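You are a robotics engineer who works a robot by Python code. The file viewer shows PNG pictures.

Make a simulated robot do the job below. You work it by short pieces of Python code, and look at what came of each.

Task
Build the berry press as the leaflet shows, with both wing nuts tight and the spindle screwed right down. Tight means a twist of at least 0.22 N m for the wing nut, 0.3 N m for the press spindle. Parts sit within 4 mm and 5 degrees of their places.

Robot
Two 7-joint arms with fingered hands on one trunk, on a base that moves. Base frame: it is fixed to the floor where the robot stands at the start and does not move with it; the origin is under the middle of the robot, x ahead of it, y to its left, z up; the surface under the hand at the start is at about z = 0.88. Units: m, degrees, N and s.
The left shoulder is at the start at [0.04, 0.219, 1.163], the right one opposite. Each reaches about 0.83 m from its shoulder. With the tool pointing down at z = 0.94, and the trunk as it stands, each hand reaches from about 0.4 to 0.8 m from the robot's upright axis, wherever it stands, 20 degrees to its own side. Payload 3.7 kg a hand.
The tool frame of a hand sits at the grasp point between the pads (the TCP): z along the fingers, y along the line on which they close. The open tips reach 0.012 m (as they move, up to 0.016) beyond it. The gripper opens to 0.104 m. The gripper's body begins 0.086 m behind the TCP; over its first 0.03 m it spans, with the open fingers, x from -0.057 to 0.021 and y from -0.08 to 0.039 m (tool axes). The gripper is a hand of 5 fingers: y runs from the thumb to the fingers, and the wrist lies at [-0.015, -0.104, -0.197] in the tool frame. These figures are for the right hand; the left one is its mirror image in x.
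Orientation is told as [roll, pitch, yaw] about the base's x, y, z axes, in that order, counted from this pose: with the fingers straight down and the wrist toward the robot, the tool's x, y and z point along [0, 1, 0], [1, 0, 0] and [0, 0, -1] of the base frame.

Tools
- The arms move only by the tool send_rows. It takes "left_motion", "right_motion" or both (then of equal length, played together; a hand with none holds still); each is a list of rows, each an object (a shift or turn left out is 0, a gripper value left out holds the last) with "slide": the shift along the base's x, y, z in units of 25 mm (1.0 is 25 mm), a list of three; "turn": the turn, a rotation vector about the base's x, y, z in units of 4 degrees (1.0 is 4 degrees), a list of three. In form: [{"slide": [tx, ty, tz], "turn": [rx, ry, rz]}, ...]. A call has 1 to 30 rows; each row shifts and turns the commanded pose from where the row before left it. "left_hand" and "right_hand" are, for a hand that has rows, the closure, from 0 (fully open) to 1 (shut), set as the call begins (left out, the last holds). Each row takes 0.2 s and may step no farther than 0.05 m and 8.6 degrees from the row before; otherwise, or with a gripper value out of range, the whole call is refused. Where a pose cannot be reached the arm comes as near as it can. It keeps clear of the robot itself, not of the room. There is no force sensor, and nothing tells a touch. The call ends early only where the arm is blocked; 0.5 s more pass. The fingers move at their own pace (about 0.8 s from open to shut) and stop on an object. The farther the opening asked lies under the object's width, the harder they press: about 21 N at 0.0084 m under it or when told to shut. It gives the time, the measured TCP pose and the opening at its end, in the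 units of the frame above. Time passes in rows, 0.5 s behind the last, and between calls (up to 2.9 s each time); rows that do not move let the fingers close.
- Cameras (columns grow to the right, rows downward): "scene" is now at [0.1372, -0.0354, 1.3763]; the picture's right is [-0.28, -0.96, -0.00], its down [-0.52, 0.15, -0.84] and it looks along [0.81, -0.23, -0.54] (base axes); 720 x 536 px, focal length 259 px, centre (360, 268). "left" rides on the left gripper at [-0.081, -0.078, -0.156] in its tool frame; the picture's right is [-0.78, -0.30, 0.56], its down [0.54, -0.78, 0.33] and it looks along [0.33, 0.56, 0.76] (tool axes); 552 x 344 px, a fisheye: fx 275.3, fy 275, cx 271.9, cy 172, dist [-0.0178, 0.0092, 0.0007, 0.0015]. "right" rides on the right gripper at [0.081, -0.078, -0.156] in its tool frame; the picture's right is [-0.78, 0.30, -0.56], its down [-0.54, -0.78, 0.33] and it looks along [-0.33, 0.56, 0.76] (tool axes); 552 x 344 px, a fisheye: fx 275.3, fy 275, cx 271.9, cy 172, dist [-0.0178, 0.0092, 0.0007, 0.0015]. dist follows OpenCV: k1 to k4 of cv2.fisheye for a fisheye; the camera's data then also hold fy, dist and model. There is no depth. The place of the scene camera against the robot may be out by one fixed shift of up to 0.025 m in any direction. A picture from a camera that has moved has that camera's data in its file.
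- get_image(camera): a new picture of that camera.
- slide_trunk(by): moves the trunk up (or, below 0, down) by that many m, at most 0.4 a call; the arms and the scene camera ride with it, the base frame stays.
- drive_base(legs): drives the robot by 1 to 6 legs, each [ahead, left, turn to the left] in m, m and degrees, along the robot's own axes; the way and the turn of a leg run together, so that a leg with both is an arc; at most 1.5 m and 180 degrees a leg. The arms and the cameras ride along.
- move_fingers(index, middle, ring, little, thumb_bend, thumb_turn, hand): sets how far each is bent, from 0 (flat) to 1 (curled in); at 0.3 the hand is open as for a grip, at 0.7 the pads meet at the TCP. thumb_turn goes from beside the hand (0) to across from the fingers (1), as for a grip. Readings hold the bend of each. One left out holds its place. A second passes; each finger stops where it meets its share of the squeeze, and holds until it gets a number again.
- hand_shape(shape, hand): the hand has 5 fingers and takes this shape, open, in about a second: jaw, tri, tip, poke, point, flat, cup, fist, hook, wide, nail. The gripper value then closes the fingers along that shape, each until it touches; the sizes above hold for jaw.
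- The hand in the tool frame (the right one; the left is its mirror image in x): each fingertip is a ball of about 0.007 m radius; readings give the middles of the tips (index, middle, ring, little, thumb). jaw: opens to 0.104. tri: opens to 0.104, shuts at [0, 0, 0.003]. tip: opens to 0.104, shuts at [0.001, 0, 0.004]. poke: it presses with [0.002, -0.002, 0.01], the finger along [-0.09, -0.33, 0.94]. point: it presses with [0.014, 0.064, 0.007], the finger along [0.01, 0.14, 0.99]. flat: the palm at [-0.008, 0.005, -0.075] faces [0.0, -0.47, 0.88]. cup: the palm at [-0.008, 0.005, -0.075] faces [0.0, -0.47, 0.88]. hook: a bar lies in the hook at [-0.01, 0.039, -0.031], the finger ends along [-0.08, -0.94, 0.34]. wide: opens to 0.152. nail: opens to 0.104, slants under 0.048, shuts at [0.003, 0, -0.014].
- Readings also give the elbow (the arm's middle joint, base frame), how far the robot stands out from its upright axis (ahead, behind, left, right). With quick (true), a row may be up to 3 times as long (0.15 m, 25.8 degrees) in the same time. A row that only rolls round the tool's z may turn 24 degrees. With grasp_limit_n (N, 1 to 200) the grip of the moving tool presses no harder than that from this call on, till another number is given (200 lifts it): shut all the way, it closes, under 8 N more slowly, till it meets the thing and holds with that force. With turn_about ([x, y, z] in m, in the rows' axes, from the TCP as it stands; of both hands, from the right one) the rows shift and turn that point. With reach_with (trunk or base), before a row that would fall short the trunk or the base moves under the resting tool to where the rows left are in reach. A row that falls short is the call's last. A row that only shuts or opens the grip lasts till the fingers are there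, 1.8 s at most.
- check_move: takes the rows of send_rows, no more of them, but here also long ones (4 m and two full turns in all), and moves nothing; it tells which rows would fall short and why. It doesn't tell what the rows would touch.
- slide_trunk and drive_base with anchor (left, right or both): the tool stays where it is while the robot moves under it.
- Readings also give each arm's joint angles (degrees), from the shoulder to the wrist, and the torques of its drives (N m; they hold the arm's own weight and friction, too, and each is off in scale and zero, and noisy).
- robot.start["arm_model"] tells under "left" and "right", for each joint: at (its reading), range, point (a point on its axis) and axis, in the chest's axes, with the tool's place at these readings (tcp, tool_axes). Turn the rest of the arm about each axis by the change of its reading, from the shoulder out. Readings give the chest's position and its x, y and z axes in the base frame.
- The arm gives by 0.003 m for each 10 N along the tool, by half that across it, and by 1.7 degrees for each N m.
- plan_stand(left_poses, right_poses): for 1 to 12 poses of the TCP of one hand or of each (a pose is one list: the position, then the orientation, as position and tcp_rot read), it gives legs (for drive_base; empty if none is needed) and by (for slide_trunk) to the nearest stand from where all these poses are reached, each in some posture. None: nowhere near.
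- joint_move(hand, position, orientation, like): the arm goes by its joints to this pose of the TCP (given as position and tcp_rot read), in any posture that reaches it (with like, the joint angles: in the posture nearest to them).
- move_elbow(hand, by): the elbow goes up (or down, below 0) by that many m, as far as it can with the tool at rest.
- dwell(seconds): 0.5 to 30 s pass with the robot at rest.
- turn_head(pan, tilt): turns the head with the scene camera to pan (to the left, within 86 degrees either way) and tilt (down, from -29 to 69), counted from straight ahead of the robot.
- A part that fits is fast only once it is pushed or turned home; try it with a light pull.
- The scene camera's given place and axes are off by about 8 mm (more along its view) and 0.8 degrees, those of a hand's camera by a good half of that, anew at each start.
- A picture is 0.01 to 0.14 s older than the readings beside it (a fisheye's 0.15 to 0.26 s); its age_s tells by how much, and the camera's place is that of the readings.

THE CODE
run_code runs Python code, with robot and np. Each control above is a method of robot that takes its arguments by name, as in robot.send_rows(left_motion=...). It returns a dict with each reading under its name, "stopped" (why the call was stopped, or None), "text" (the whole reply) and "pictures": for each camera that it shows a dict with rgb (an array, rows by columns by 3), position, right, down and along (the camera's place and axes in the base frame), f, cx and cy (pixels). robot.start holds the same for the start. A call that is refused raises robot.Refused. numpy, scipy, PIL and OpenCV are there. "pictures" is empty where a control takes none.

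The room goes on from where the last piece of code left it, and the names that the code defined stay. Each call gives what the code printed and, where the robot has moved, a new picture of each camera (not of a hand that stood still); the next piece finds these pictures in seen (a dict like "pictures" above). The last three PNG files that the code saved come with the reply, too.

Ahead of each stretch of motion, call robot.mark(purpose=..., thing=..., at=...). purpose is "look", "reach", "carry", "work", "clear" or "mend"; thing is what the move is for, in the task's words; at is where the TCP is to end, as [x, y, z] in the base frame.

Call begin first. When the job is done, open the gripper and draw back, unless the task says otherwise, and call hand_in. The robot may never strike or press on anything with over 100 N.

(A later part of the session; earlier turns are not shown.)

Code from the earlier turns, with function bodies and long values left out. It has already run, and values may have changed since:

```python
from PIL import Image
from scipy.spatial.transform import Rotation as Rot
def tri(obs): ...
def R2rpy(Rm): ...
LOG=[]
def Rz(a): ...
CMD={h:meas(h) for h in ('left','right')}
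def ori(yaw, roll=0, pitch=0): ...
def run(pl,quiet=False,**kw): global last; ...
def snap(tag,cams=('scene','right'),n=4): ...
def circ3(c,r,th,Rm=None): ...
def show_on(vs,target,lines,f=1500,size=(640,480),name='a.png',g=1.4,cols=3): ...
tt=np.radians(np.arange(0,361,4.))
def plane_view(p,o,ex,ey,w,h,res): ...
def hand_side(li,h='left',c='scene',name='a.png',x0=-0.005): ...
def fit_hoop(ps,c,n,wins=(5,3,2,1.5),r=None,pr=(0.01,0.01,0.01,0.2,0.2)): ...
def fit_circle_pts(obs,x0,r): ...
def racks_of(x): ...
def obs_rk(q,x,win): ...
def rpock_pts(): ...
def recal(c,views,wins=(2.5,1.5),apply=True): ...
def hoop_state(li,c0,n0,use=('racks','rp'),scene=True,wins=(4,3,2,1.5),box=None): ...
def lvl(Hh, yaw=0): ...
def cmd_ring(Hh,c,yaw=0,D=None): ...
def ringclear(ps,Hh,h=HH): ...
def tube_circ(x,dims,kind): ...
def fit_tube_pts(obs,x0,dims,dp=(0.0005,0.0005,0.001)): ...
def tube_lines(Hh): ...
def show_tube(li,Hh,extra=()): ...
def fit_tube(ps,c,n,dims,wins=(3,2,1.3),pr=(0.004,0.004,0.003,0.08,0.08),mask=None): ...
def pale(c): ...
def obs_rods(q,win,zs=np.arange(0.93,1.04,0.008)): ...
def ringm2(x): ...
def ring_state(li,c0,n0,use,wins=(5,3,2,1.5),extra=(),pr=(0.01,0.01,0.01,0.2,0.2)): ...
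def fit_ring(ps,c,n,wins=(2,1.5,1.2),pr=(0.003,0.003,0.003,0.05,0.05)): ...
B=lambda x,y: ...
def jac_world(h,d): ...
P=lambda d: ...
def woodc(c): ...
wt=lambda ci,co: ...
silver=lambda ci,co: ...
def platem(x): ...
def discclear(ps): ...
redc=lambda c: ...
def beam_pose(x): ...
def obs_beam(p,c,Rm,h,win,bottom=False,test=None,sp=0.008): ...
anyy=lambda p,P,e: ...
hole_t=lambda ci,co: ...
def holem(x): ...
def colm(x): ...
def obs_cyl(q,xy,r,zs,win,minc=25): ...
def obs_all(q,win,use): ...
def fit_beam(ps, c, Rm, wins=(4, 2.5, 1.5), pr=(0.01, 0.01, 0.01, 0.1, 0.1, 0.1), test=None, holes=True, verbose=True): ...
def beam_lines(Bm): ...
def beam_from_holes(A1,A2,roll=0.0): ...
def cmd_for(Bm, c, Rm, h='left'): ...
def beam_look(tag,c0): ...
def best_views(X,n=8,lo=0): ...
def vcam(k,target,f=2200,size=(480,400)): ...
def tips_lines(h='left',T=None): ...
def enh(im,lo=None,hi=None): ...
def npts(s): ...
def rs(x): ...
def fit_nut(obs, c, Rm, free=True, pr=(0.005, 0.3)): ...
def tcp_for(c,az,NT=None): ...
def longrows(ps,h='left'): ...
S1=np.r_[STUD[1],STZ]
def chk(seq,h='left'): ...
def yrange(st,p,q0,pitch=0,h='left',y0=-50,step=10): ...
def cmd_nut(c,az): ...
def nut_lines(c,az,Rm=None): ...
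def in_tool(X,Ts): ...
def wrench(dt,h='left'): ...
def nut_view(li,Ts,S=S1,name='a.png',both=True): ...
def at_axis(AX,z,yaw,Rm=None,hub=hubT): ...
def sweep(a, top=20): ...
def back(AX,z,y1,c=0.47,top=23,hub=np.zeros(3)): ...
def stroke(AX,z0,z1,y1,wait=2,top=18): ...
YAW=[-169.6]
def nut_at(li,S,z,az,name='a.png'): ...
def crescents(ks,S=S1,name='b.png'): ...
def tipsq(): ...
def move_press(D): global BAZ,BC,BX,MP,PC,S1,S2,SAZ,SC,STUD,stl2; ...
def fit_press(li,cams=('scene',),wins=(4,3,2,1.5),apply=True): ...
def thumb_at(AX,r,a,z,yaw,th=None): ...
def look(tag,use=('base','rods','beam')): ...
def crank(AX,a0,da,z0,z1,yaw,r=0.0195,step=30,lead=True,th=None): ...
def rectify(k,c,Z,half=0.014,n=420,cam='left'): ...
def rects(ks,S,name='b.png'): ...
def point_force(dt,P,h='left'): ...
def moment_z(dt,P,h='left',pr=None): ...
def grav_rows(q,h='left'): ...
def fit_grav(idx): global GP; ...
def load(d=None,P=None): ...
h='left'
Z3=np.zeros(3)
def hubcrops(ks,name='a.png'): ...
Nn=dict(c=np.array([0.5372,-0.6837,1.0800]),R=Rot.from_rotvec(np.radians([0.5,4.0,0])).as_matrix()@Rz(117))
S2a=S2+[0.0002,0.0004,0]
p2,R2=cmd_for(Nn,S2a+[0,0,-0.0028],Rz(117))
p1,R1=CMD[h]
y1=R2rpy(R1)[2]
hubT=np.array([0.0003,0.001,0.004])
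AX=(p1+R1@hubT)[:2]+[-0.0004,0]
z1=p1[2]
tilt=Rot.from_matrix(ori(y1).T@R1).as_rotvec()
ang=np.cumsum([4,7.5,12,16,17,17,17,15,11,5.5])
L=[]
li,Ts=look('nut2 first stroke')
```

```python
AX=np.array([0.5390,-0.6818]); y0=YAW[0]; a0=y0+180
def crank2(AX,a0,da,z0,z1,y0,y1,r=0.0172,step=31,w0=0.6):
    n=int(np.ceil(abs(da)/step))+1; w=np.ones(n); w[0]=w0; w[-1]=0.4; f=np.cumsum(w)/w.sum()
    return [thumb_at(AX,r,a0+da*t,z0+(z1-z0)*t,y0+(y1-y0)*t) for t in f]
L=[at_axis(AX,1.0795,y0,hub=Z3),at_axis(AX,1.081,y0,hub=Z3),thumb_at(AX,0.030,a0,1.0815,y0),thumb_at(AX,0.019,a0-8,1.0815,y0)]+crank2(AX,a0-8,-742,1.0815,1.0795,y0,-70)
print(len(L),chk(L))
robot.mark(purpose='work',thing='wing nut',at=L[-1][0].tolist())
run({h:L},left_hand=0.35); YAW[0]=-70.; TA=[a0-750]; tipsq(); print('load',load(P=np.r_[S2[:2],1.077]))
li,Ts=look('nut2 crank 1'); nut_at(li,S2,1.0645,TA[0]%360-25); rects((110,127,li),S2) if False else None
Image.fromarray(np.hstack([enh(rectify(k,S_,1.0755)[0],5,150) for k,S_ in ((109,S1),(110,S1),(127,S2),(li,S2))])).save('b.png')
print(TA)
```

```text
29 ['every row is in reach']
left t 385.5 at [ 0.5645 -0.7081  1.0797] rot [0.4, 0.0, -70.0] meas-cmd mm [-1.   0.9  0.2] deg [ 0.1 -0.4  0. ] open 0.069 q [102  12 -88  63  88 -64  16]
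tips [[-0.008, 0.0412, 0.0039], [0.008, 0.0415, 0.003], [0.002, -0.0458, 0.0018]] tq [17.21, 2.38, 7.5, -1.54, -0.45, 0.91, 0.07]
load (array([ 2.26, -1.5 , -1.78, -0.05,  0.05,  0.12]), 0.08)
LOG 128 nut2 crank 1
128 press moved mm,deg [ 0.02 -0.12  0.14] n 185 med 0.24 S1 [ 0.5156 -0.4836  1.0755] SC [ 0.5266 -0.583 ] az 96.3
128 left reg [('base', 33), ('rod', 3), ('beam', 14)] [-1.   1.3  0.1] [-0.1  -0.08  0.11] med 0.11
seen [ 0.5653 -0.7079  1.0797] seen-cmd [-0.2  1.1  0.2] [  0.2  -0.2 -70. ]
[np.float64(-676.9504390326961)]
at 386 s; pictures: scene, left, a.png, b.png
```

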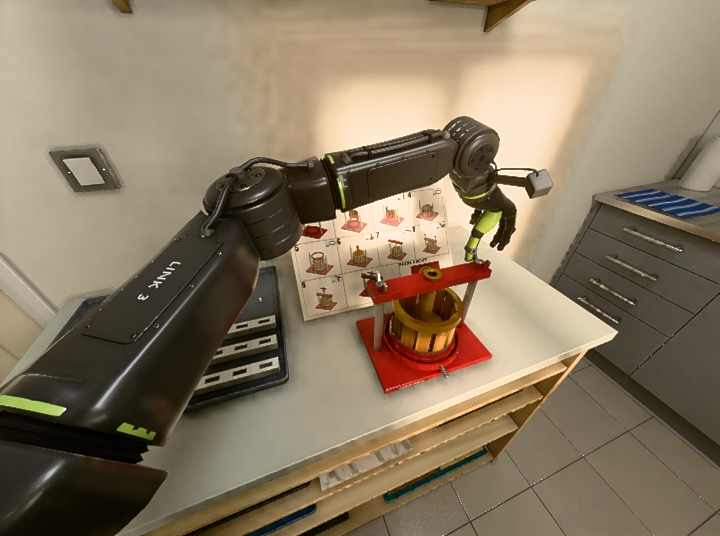

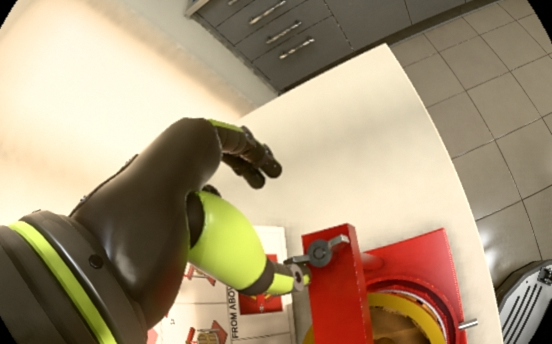

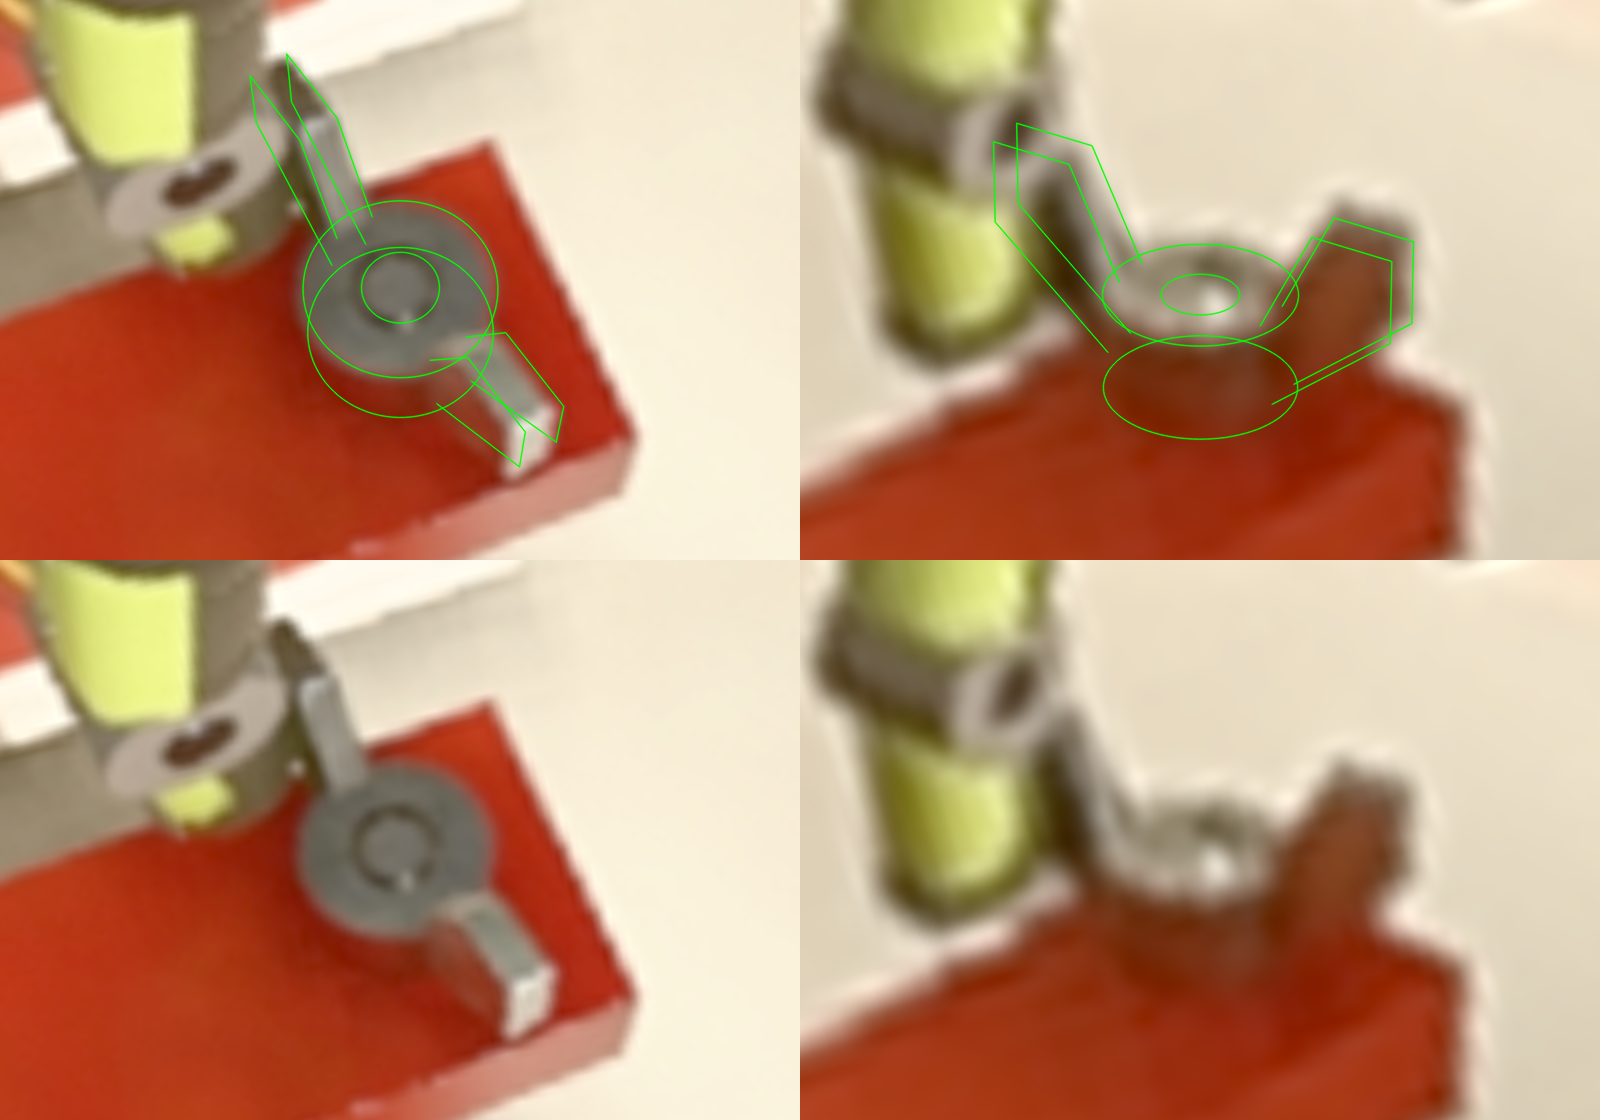

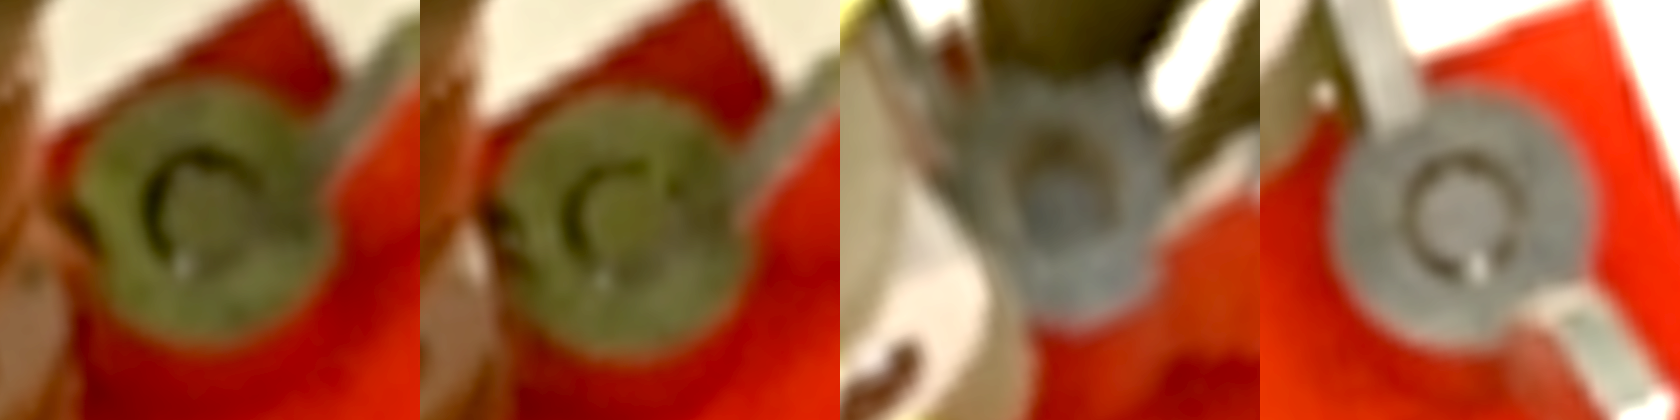

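```python
L=crank2(AX,TA[0],-620,1.0795,1.0778,-70,0,w0=0.4)
print(len(L),chk(L))
run({h:L}); YAW[0]=0.; TA[0]-=620; tipsq(); print('load',load(P=np.r_[S2[:2],1.077]),TA[0]%360)
li,Ts=look('nut2 crank 2'); nut_at(li,S2,1.0622,TA[0]%360-26)
Image.fromarray(np.hstack([enh(rectify(k,S_,1.0755)[0],5,150) for k,S_ in ((110,S1),(112,S1),(128,S2),(li,S2))])).save('b.png')
```

```text
21 ['every row is in reach']
left t 391.0 at [ 0.5665 -0.6737  1.0769] rot [0.0, -0.3, 0.3] meas-cmd mm [-0.2 -2.  -0.9] deg [ 0.  -0.3  0.3] open 0.0696 q [ 110    2 -101   63   75  -92   93]
tips [[-0.008, 0.0412, 0.0039], [0.008, 0.0415, 0.003], [0.0005, -0.0467, 0.0032]] tq [16.19, 2.96, 4.98, -3.03, -0.7, -0.27, -0.15]
load (array([ 2.02,  1.19, -2.59,  0.03,  0.01, -0.09]), 0.07) 143.04956096730393
LOG 129 nut2 crank 2
129 press moved mm,deg [-0.11 -0.15  0.15] n 186 med 0.24 S1 [ 0.5154 -0.4837  1.0755] SC [ 0.5264 -0.5831] az 96.31
129 left reg [('base', 76), ('rod', 1), ('beam', 13)] [0.3 0.1 0.3] [ 0.01  0.04 -0.04] med 0.21
seen [ 0.5651 -0.6719  1.078 ] seen-cmd [-1.6 -0.2  0.2] [-0.1 -0.3  0.1]
at 392 s; pictures: scene, left, a.png, b.png
```

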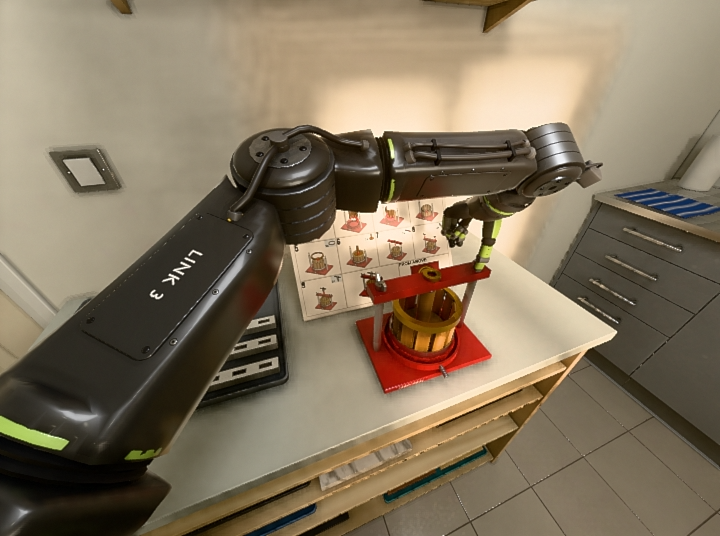

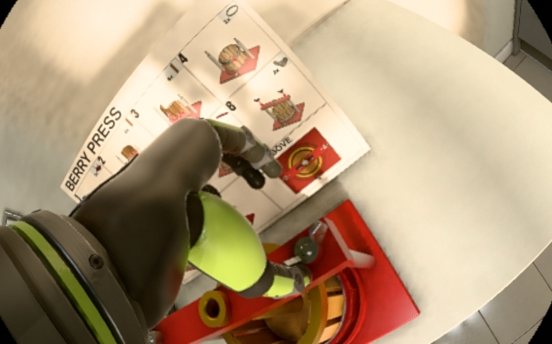

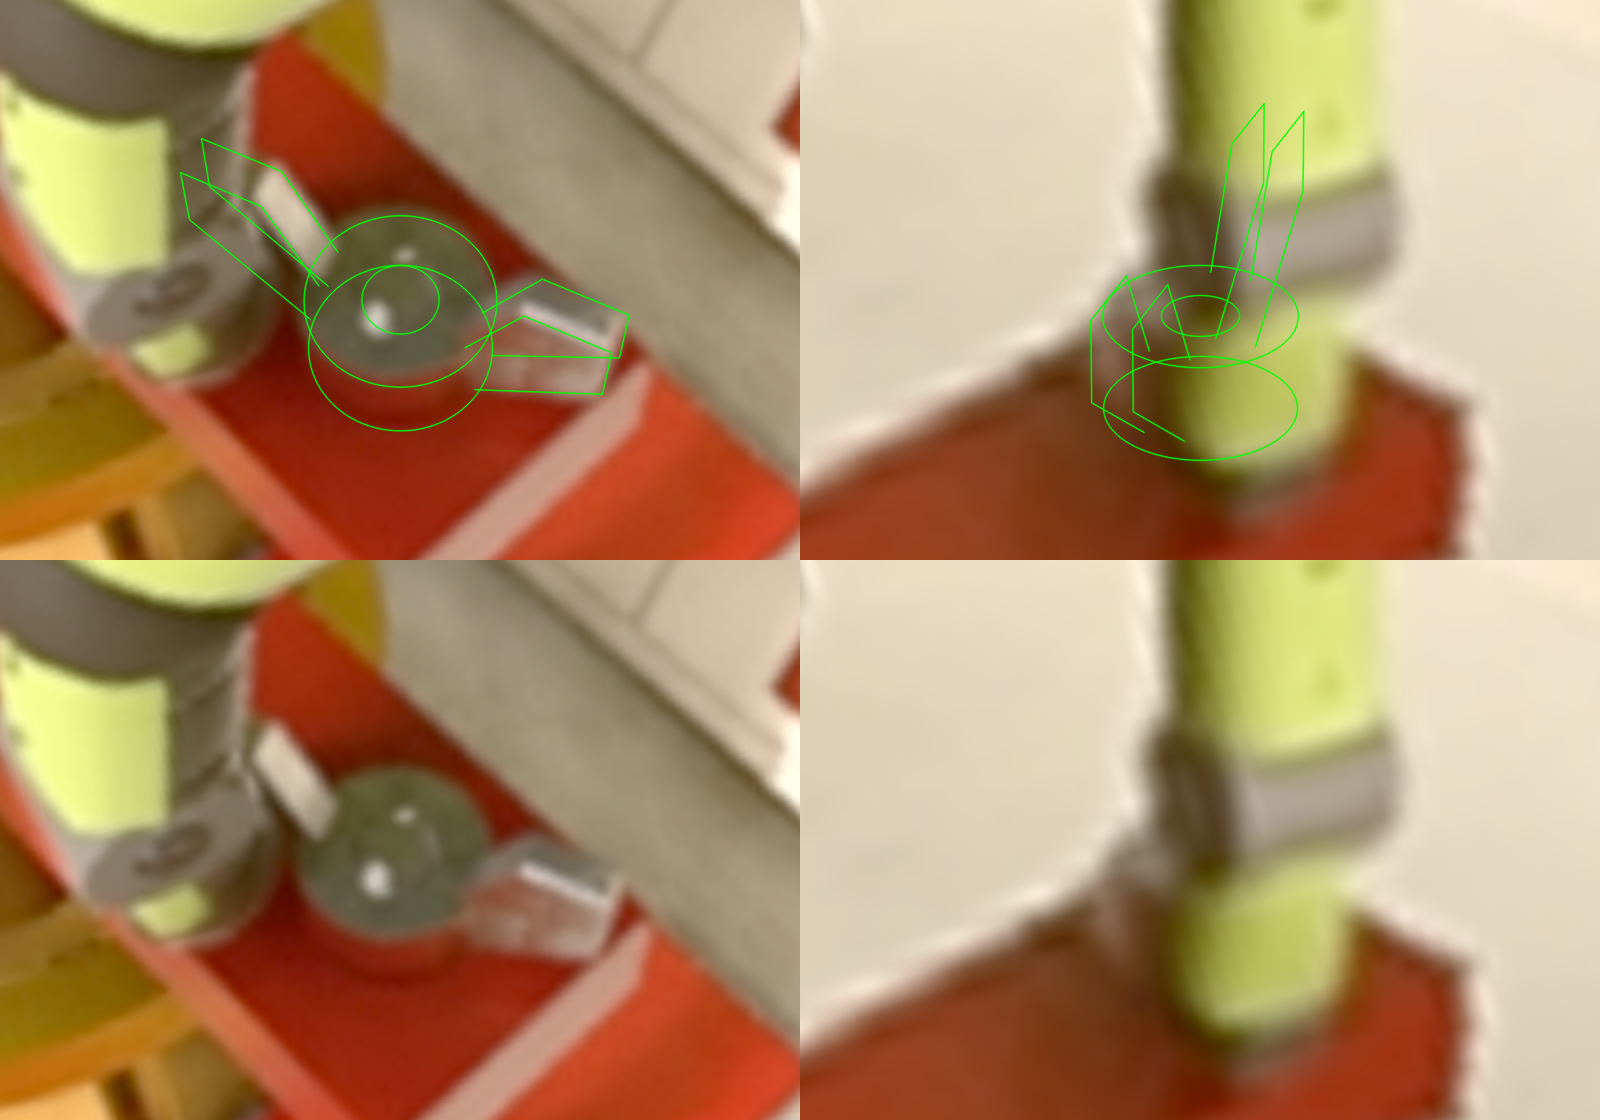

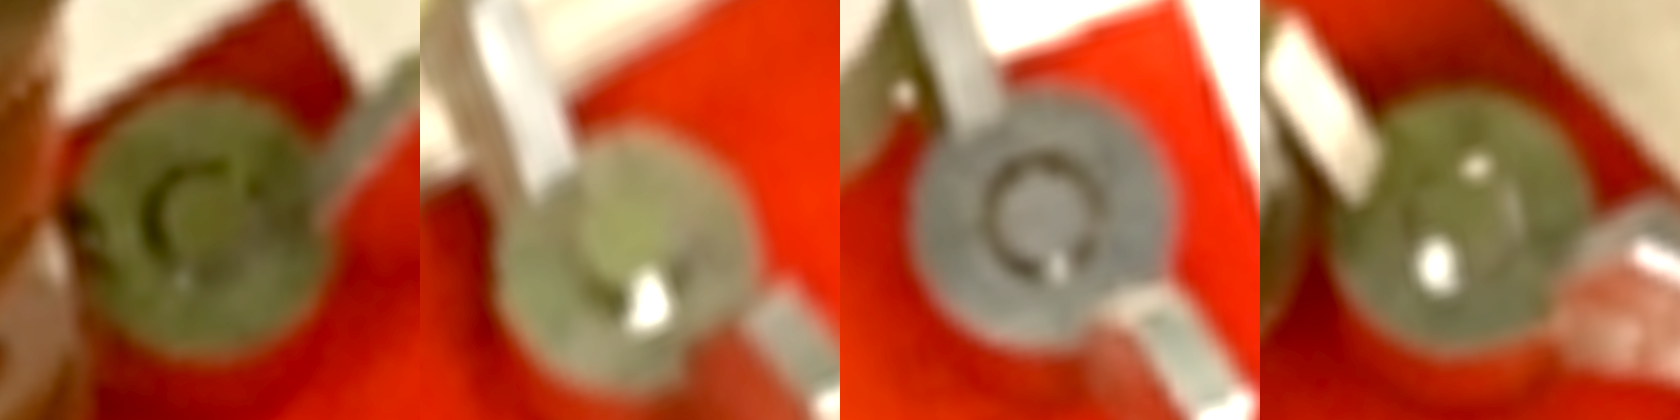

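```python
AX=np.array([0.5388,-0.6820])
L=[thumb_at(AX,0.022,160,1.0790,1.),thumb_at(AX,0.034,177,1.0790,3.),at_axis(AX,1.0775,5.,hub=Z3),at_axis(AX,1.0756,5.)]
run({h:L}); YAW[0]=5.; tipsq(); print('load',load(P=np.r_[S2[:2],1.074]))
d=snap('nut2 ready',('scene','left'))
y0=YAW[0]
L=[at_axis(AX,1.0756,y0)]+[at_axis(AX,1.0756-0.0003*a/85,y0-a) for a in (4,14,27,40,53,65,75,82,85)]
print(chk(L))
run({h:L},left_hand=1.0,grasp_limit_n=200); YAW[0]=y0-85; tipsq()
print('load',load(P=np.r_[S2[:2],1.074]))
li,Ts=look('nut2 tighten 1'); nut_at(li,S2,1.0617,45)
```

```text
left t 396.5 at [ 0.5383 -0.6827  1.074 ] rot [0.3, -0.1, 5.2] meas-cmd mm [ 0.5 -0.3 -1.6] deg [ 0.3 -0.1  0.2] open 0.0684 q [109  -2 -99  61  74 -98  98]
tips [[-0.008, 0.0412, 0.0039], [0.008, 0.0415, 0.003], [0.0005, -0.0417, 0.0023]] tq [17.13, 2.44, 5.72, -2.63, -0.66, 0.06, -0.06]
load (array([ 0.89, -0.39, -0.35,  0.03,  0.  , -0.1 ]), 0.09)
LOG 130 nut2 ready
['every row is in reach']
left t 401.0 at [ 0.5394 -0.6806  1.0748] rot [0.3, -0.2, -79.5] meas-cmd mm [ 1.1  0.5 -0.5] deg [-0.1 -0.3  0.5] open 0.0126 q [ 99  19 -84  74  89 -64  11]
tips [[-0.0078, 0.0162, 0.0039], [0.0087, 0.0093, 0.001], [-0.0065, -0.0109, 0.0023]] tq [16.73, -2.33, 8.35, 1.09, 0.44, 1.4, -0.13]
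load (array([-2.2 , -4.45, -2.14,  0.01, -0.06, -0.31]), 0.09)
LOG 131 nut2 tighten 1
131 press moved mm,deg [-0.01 -0.32  0.1 ] n 178 med 0.23 S1 [ 0.5156 -0.4838  1.0755] SC [ 0.5265 -0.5832] az 96.26
131 left reg [('base', 38), ('rod', 9), ('beam', 6)] [ 0.2 -0.  -0.3] [-0.02  0.04 -0.05] med 0.2
seen [ 0.5398 -0.6796  1.0757] seen-cmd [1.5 1.4 0.4] [  0.1  -0.2 -79.5]
at 401 s; pictures: scene, left, a.png
```

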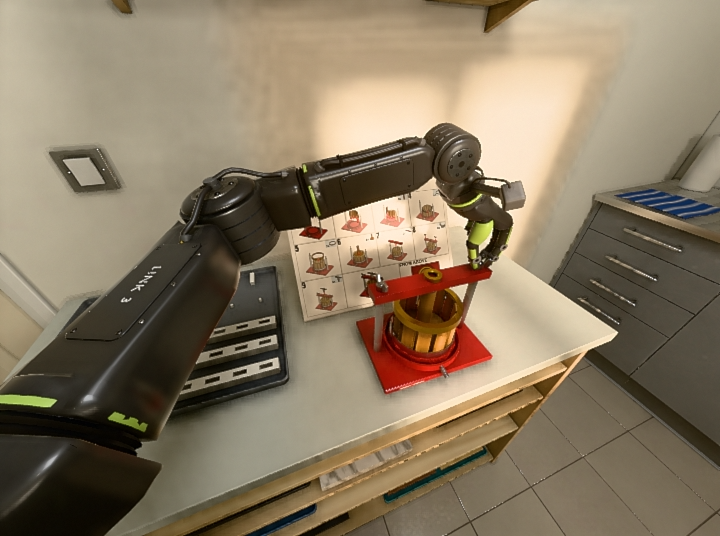

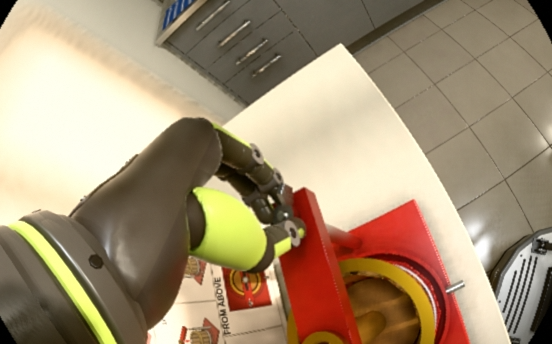

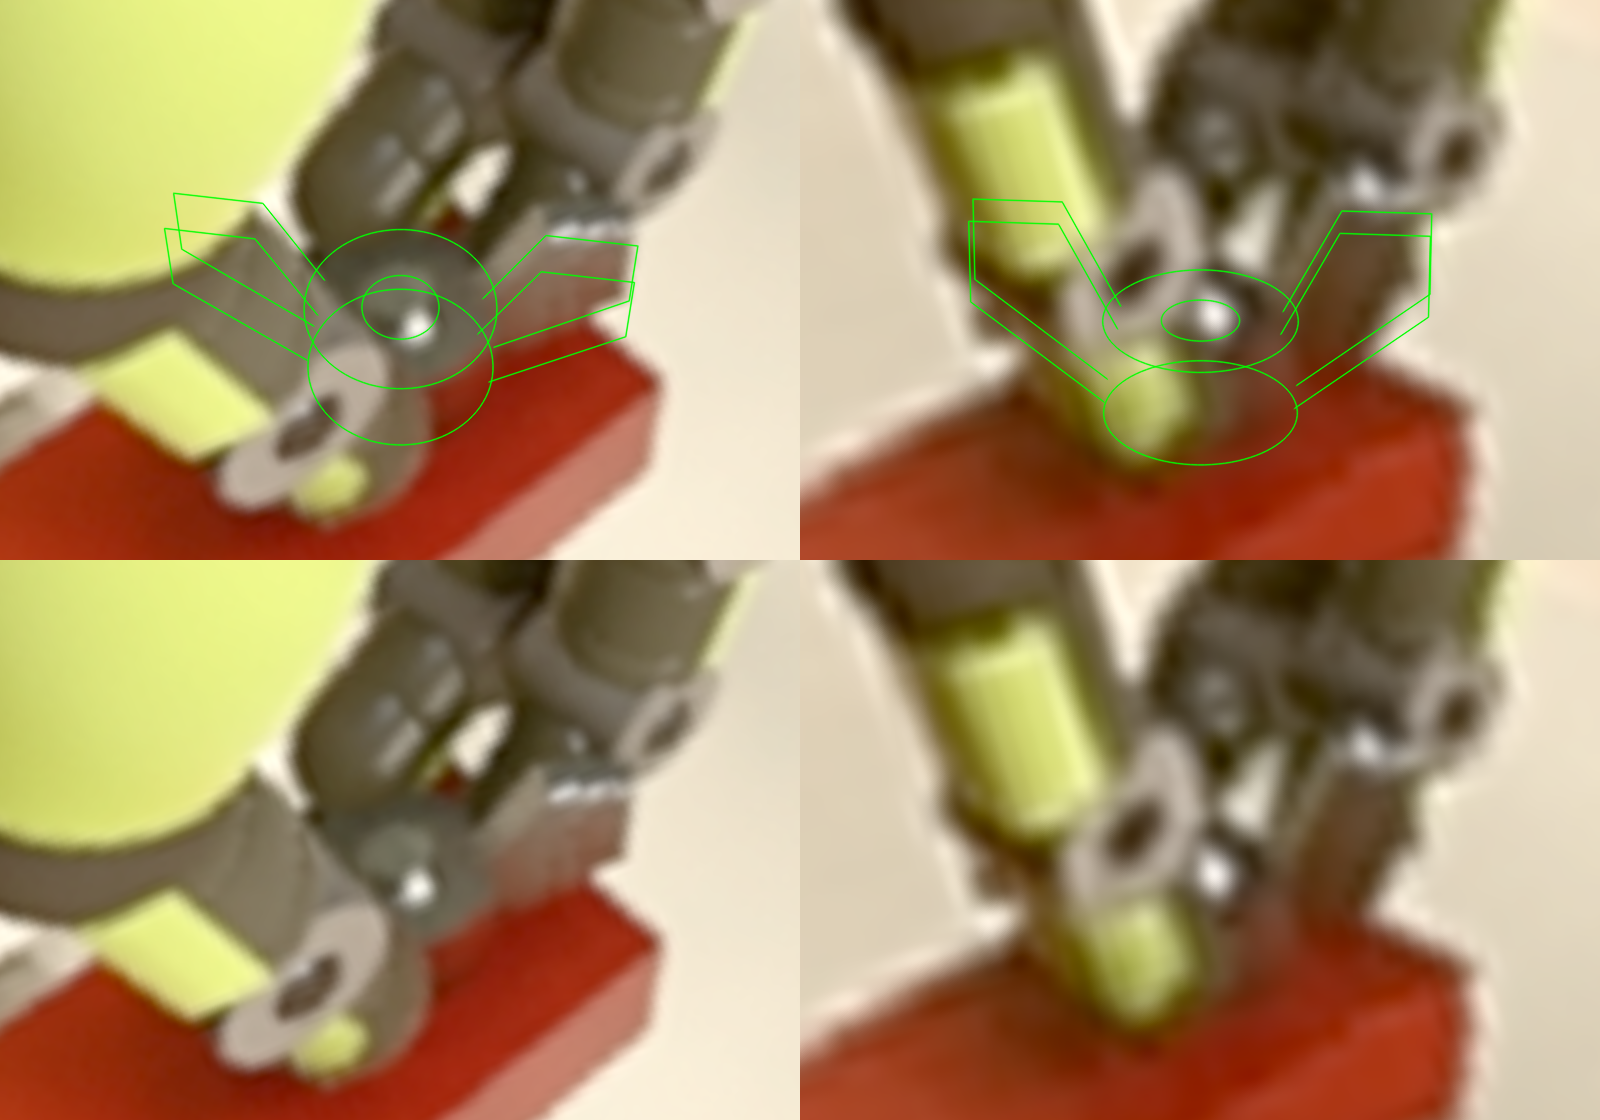

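```python
y0=YAW[0]
L=[at_axis(AX+[0.0005,0.0005],1.0752,y0-a) for a in (4,10,15,17)]
run({h:L}); YAW[0]=y0-17; tipsq()
print('load',load(P=np.r_[S2[:2],1.074]))
li,Ts=look('nut2 tighten 2'); nut_at(li,S2,1.0615,52)
```

```text
left t 402.3 at [ 0.5405 -0.6809  1.0755] rot [0.4, -0.4, -96.1] meas-cmd mm [ 1.4 -0.4  0.3] deg [-0.4 -0.4  0.9] open 0.0124 q [ 97  17 -80  66  99 -67 -14]
tips [[-0.0078, 0.0162, 0.0039], [0.0087, 0.0093, 0.001], [-0.0001, -0.0094, 0.0019]] tq [17.52, -2.56, 8.69, 1.14, 1.11, 0.98, -0.28]
load (array([-2.89, -2.57, -0.69, -0.  ,  0.05, -0.56]), 0.09)
LOG 132 nut2 tighten 2
132 press moved mm,deg [-0.15 -0.17  0.14] n 176 med 0.24 S1 [ 0.5154 -0.4837  1.0755] SC [ 0.5264 -0.5831] az 96.3
132 left reg [('base', 70), ('rod', 7), ('beam', 7)] [-0.1  0.3 -0.6] [-0.06  0.05 -0.03] med 0.17
seen [ 0.5411 -0.68    1.0755] seen-cmd [1.9 0.5 0.3] [  0.4  -0.3 -96.2]
at 402 s; pictures: scene, left, a.png
```

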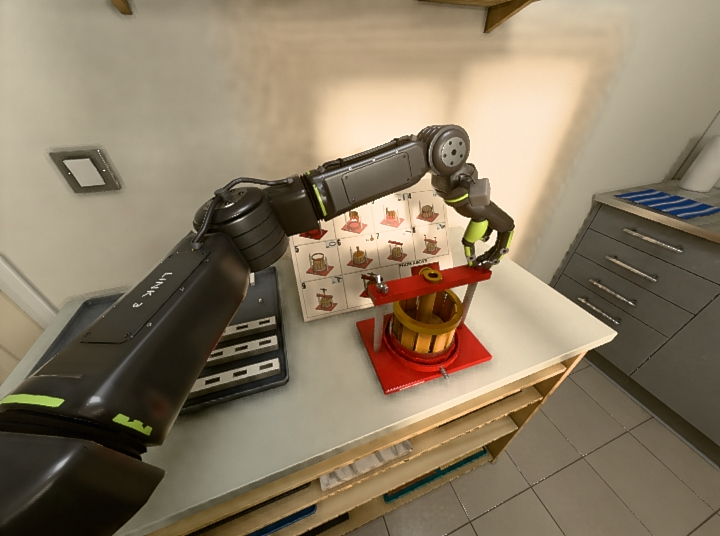

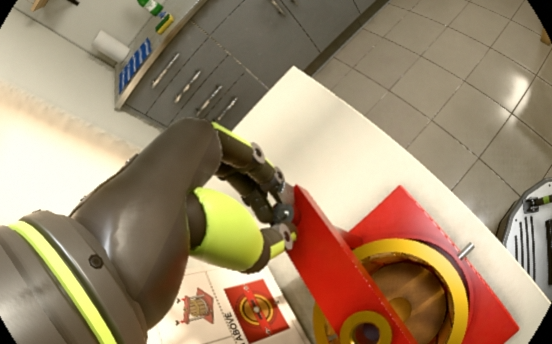

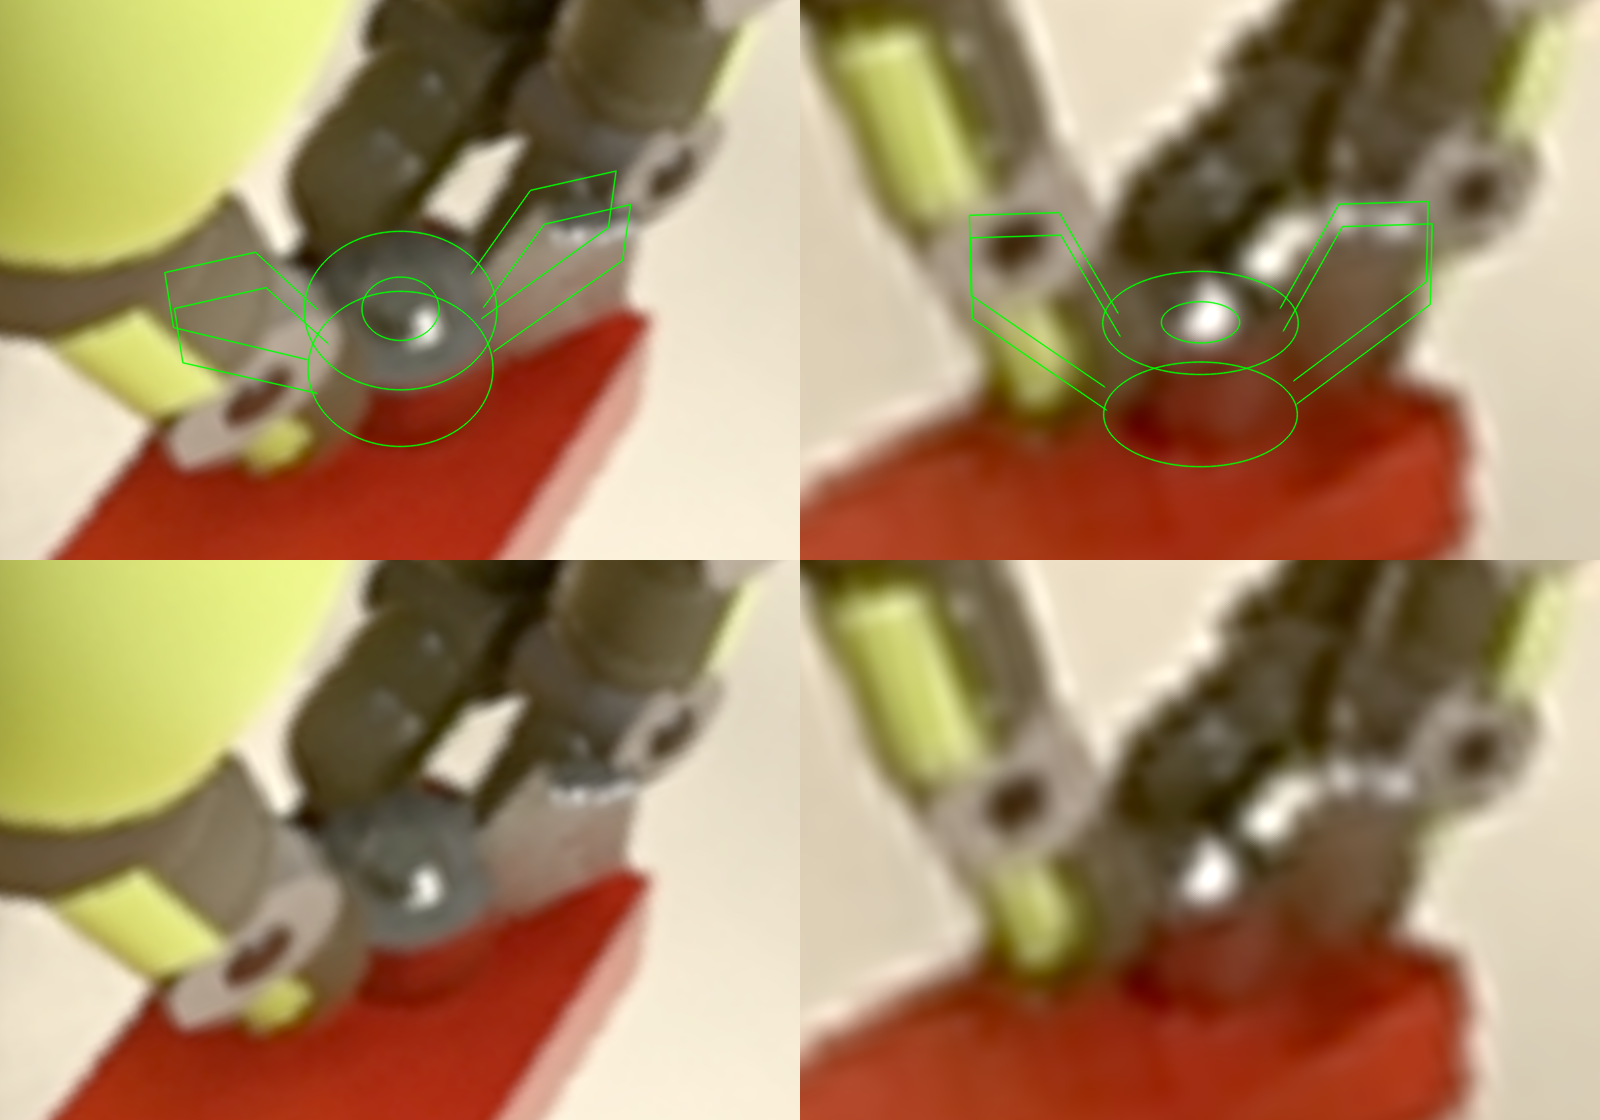

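```python
SP=np.array([0.502,-0.031,0.935])
for v in best_views(SP,16,lo=56): print(v)
VS=[(74,'left'),(75,'left'),(57,'right'),(87,'left'),(45,'right'),(37,'right'),(25,'right'),(93,'scene')]
show_on(VS,SP,[],f=1250,size=(480,520),name='a.png',cols=4)
```

```text
(0.153, 74, 'left', [461, 192], 69, -79, True)
(0.166, 75, 'left', [454, 207], 72, -79, True)
(0.19, 86, 'left', [522, 24], 40, -144, True)
(0.2, 57, 'right', [117, 236], 83, 14, True)
(0.232, 87, 'left', [513, 82], 51, -144, True)
(0.586, 58, 'scene', [172, 403], 47, 43, True)
(0.586, 59, 'scene', [172, 403], 47, 43, True)
(0.586, 60, 'scene', [172, 403], 47, 43, True)
(0.587, 61, 'scene', [172, 404], 47, 43, True)
(0.588, 56, 'scene', [172, 404], 47, 43, True)
(0.606, 111, 'left', [139, 320], 30, 89, True)
(0.617, 110, 'left', [140, 319], 29, 87, True)
(0.618, 109, 'left', [140, 318], 29, 87, True)
(0.62, 101, 'left', [125, 295], 30, 84, True)
(0.62, 102, 'left', [124, 295], 30, 84, True)
(0.622, 100, 'left', [125, 295], 30, 84, True)
at 402 s; pictures: a.png
```

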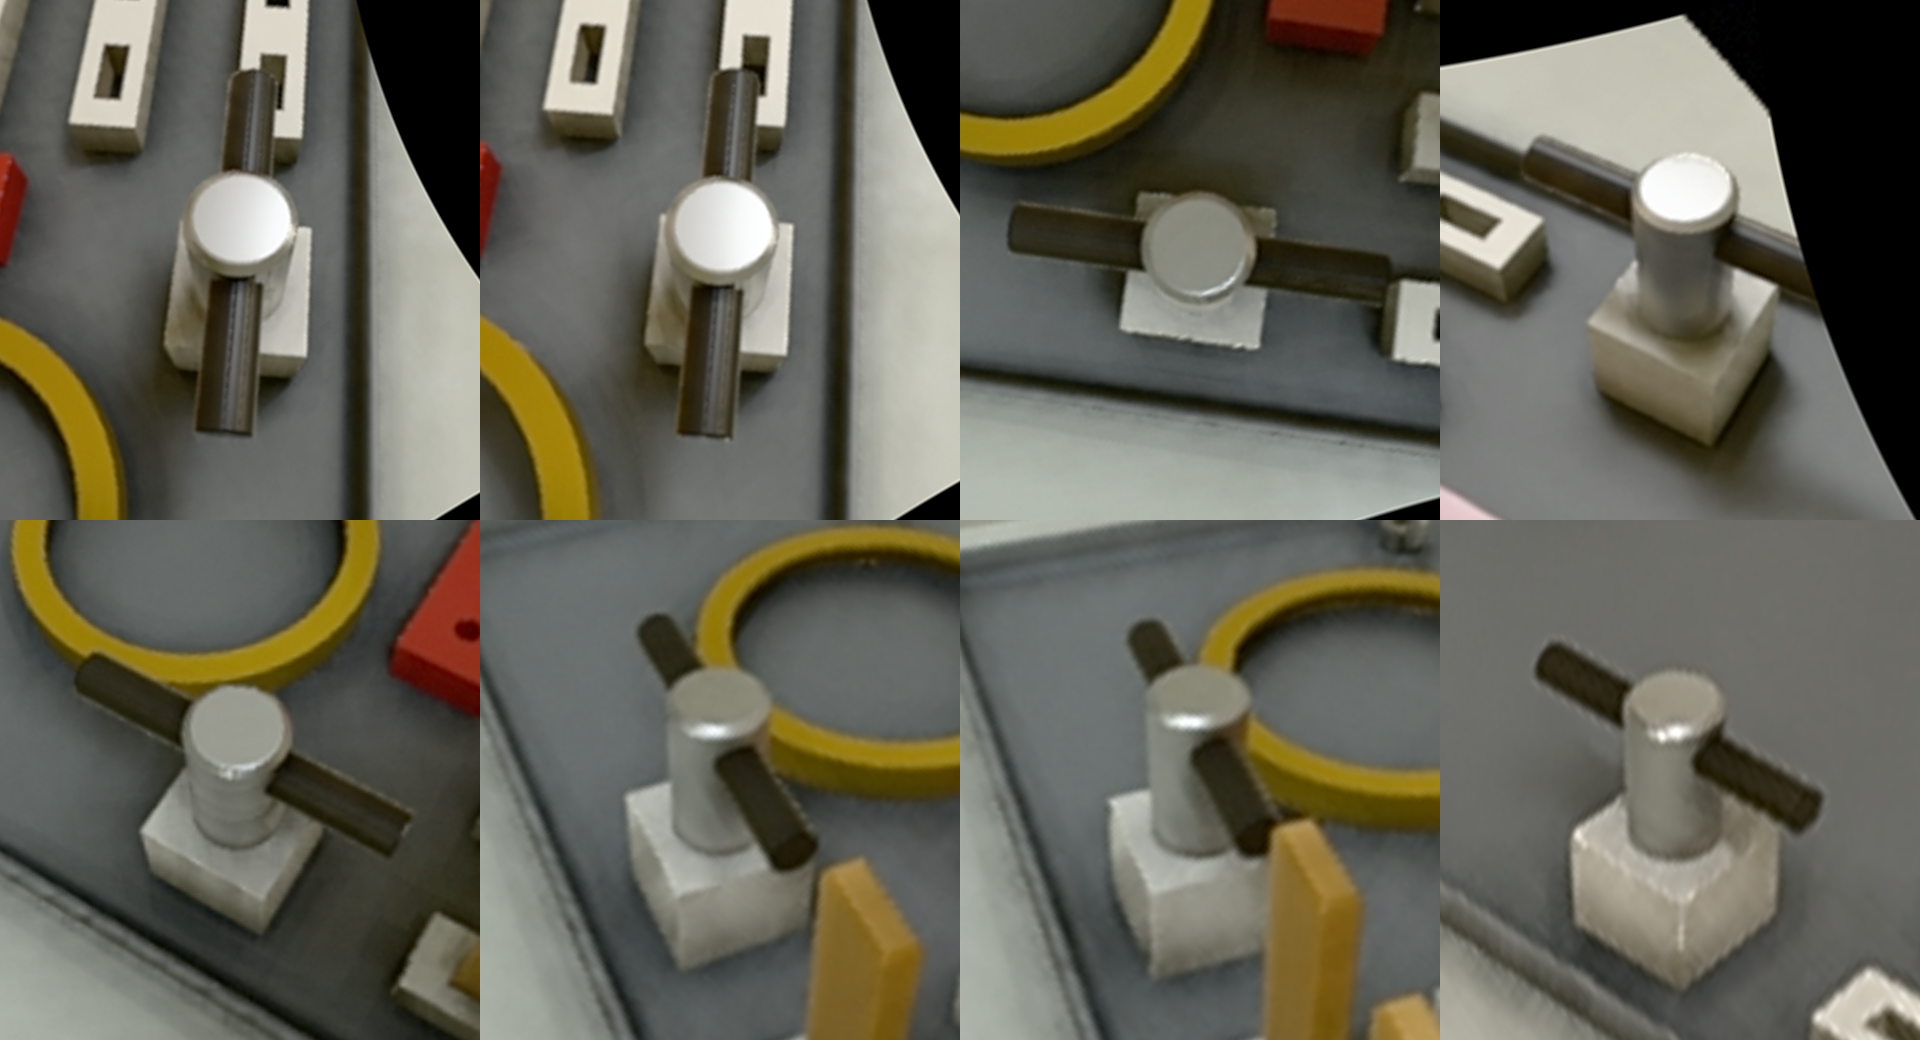

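```python
qs={k:vcam(k,SP,1250,(480,520)) for k in VS}
Dd={'top':{(74,'left'):(240,222),(75,'left'):(245,228),(57,'right'):(236,243),(87,'left'):(246,187),(45,'right'):(238,206),(37,'right'):(240,180),(25,'right'):(239,173),(93,'scene'):(234,180)},
    'endL':{(57,'right'):(51,226),(45,'right'):(86,155),(37,'right'):(175,110),(25,'right'):(185,115),(93,'scene'):(108,140),(74,'left'):(226,436)},
    'endR':{(57,'right'):(428,280),(45,'right'):(400,315),(37,'right'):(315,328),(25,'right'):(300,318),(93,'scene'):(368,292),(87,'left'):(93,160)},
    'hold_corner':{(45,'right'):(262,378),(37,'right'):(203,372),(25,'right'):(192,373),(93,'scene'):(240,385),(57,'right'):(299,347)},
    'hold_foot':{(45,'right'):(262,415),(37,'right'):(205,448),(25,'right'):(195,456),(93,'scene'):(240,468)}}
SPD={}
for k in Dd:
    X,res=tri([(qs[v],np.array(uv,float)) for v,uv in Dd[k].items()]); SPD[k]=X; print(k,np.round(X,4),[np.round(r/3.8,1).tolist() for r in res])
d=SPD['endL']-SPD['endR']; print(np.linalg.norm(d),np.degrees(np.arctan2(d[1],d[0])),(SPD['endL']+SPD['endR'])/2)
SPR=0.0128; SPH=0.040; BARZ=0.009; BARL=0.046; BARR=0.006; TIPZ=0.074
def sp_lines(top,Rm,shank=False):
    top=np.array(top,float); L=[circ3(top-Rm[:,2]*z,r,tt,Rm)[0] for z,r in ((0,SPR-0.0015),(0.0015,SPR),(SPH,SPR))]
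    Rb=Rm@np.array([[0,0,1.],[1,0,0],[0,1,0]])
    for s in (1,-1): L.append(circ3(top-Rm[:,2]*BARZ+s*BARL*Rm[:,0],BARR,tt,Rb)[0])
    L.append(np.array([top-Rm[:,2]*BARZ+s*BARL*Rm[:,0] for s in (1,-1)]))
    if shank: L+=[circ3(top-Rm[:,2]*TIPZ,0.008,tt,Rm)[0]]
    return L
azs=float(np.degrees(np.arctan2(d[1],d[0])))
show_on(VS,SP,sp_lines(SPD['top'],Rz(azs)),f=1250,size=(480,520),name='a.png',cols=4)
```

```text
top [ 0.5017 -0.0299  0.9624] [[0.1, -0.6], [-1.2, -0.3], [-0.3, 0.7], [-0.4, 0.5], [-0.7, 0.2], [-0.7, -0.1], [-0.3, 0.1], [0.6, -0.2]]
endL [0.4965 0.0148 0.9515] [[0.2, 0.6], [-0.2, -0.8], [-0.4, 0.2], [-0.1, 0.4], [0.6, -0.3], [-0.1, 0.4]]
endR [ 0.5065 -0.0749  0.952 ] [[-1.8, -0.6], [0.4, -0.0], [-0.2, 1.7], [0.3, 0.2], [0.8, -0.8], [0.6, -1.2]]
hold_corner [ 0.4843 -0.0519  0.9173] [[0.2, 0.1], [-1.3, 1.3], [-0.2, -0.1], [1.0, -1.1], [-0.7, -0.4]]
hold_foot [ 0.4843 -0.052   0.8849] [[-0.4, -0.7], [-1.0, 0.6], [-0.2, 0.4], [1.0, -0.5]]
0.09025755864691459 96.37995303818329 [ 0.5015 -0.03    0.9517]
at 402 s; pictures: a.png
```

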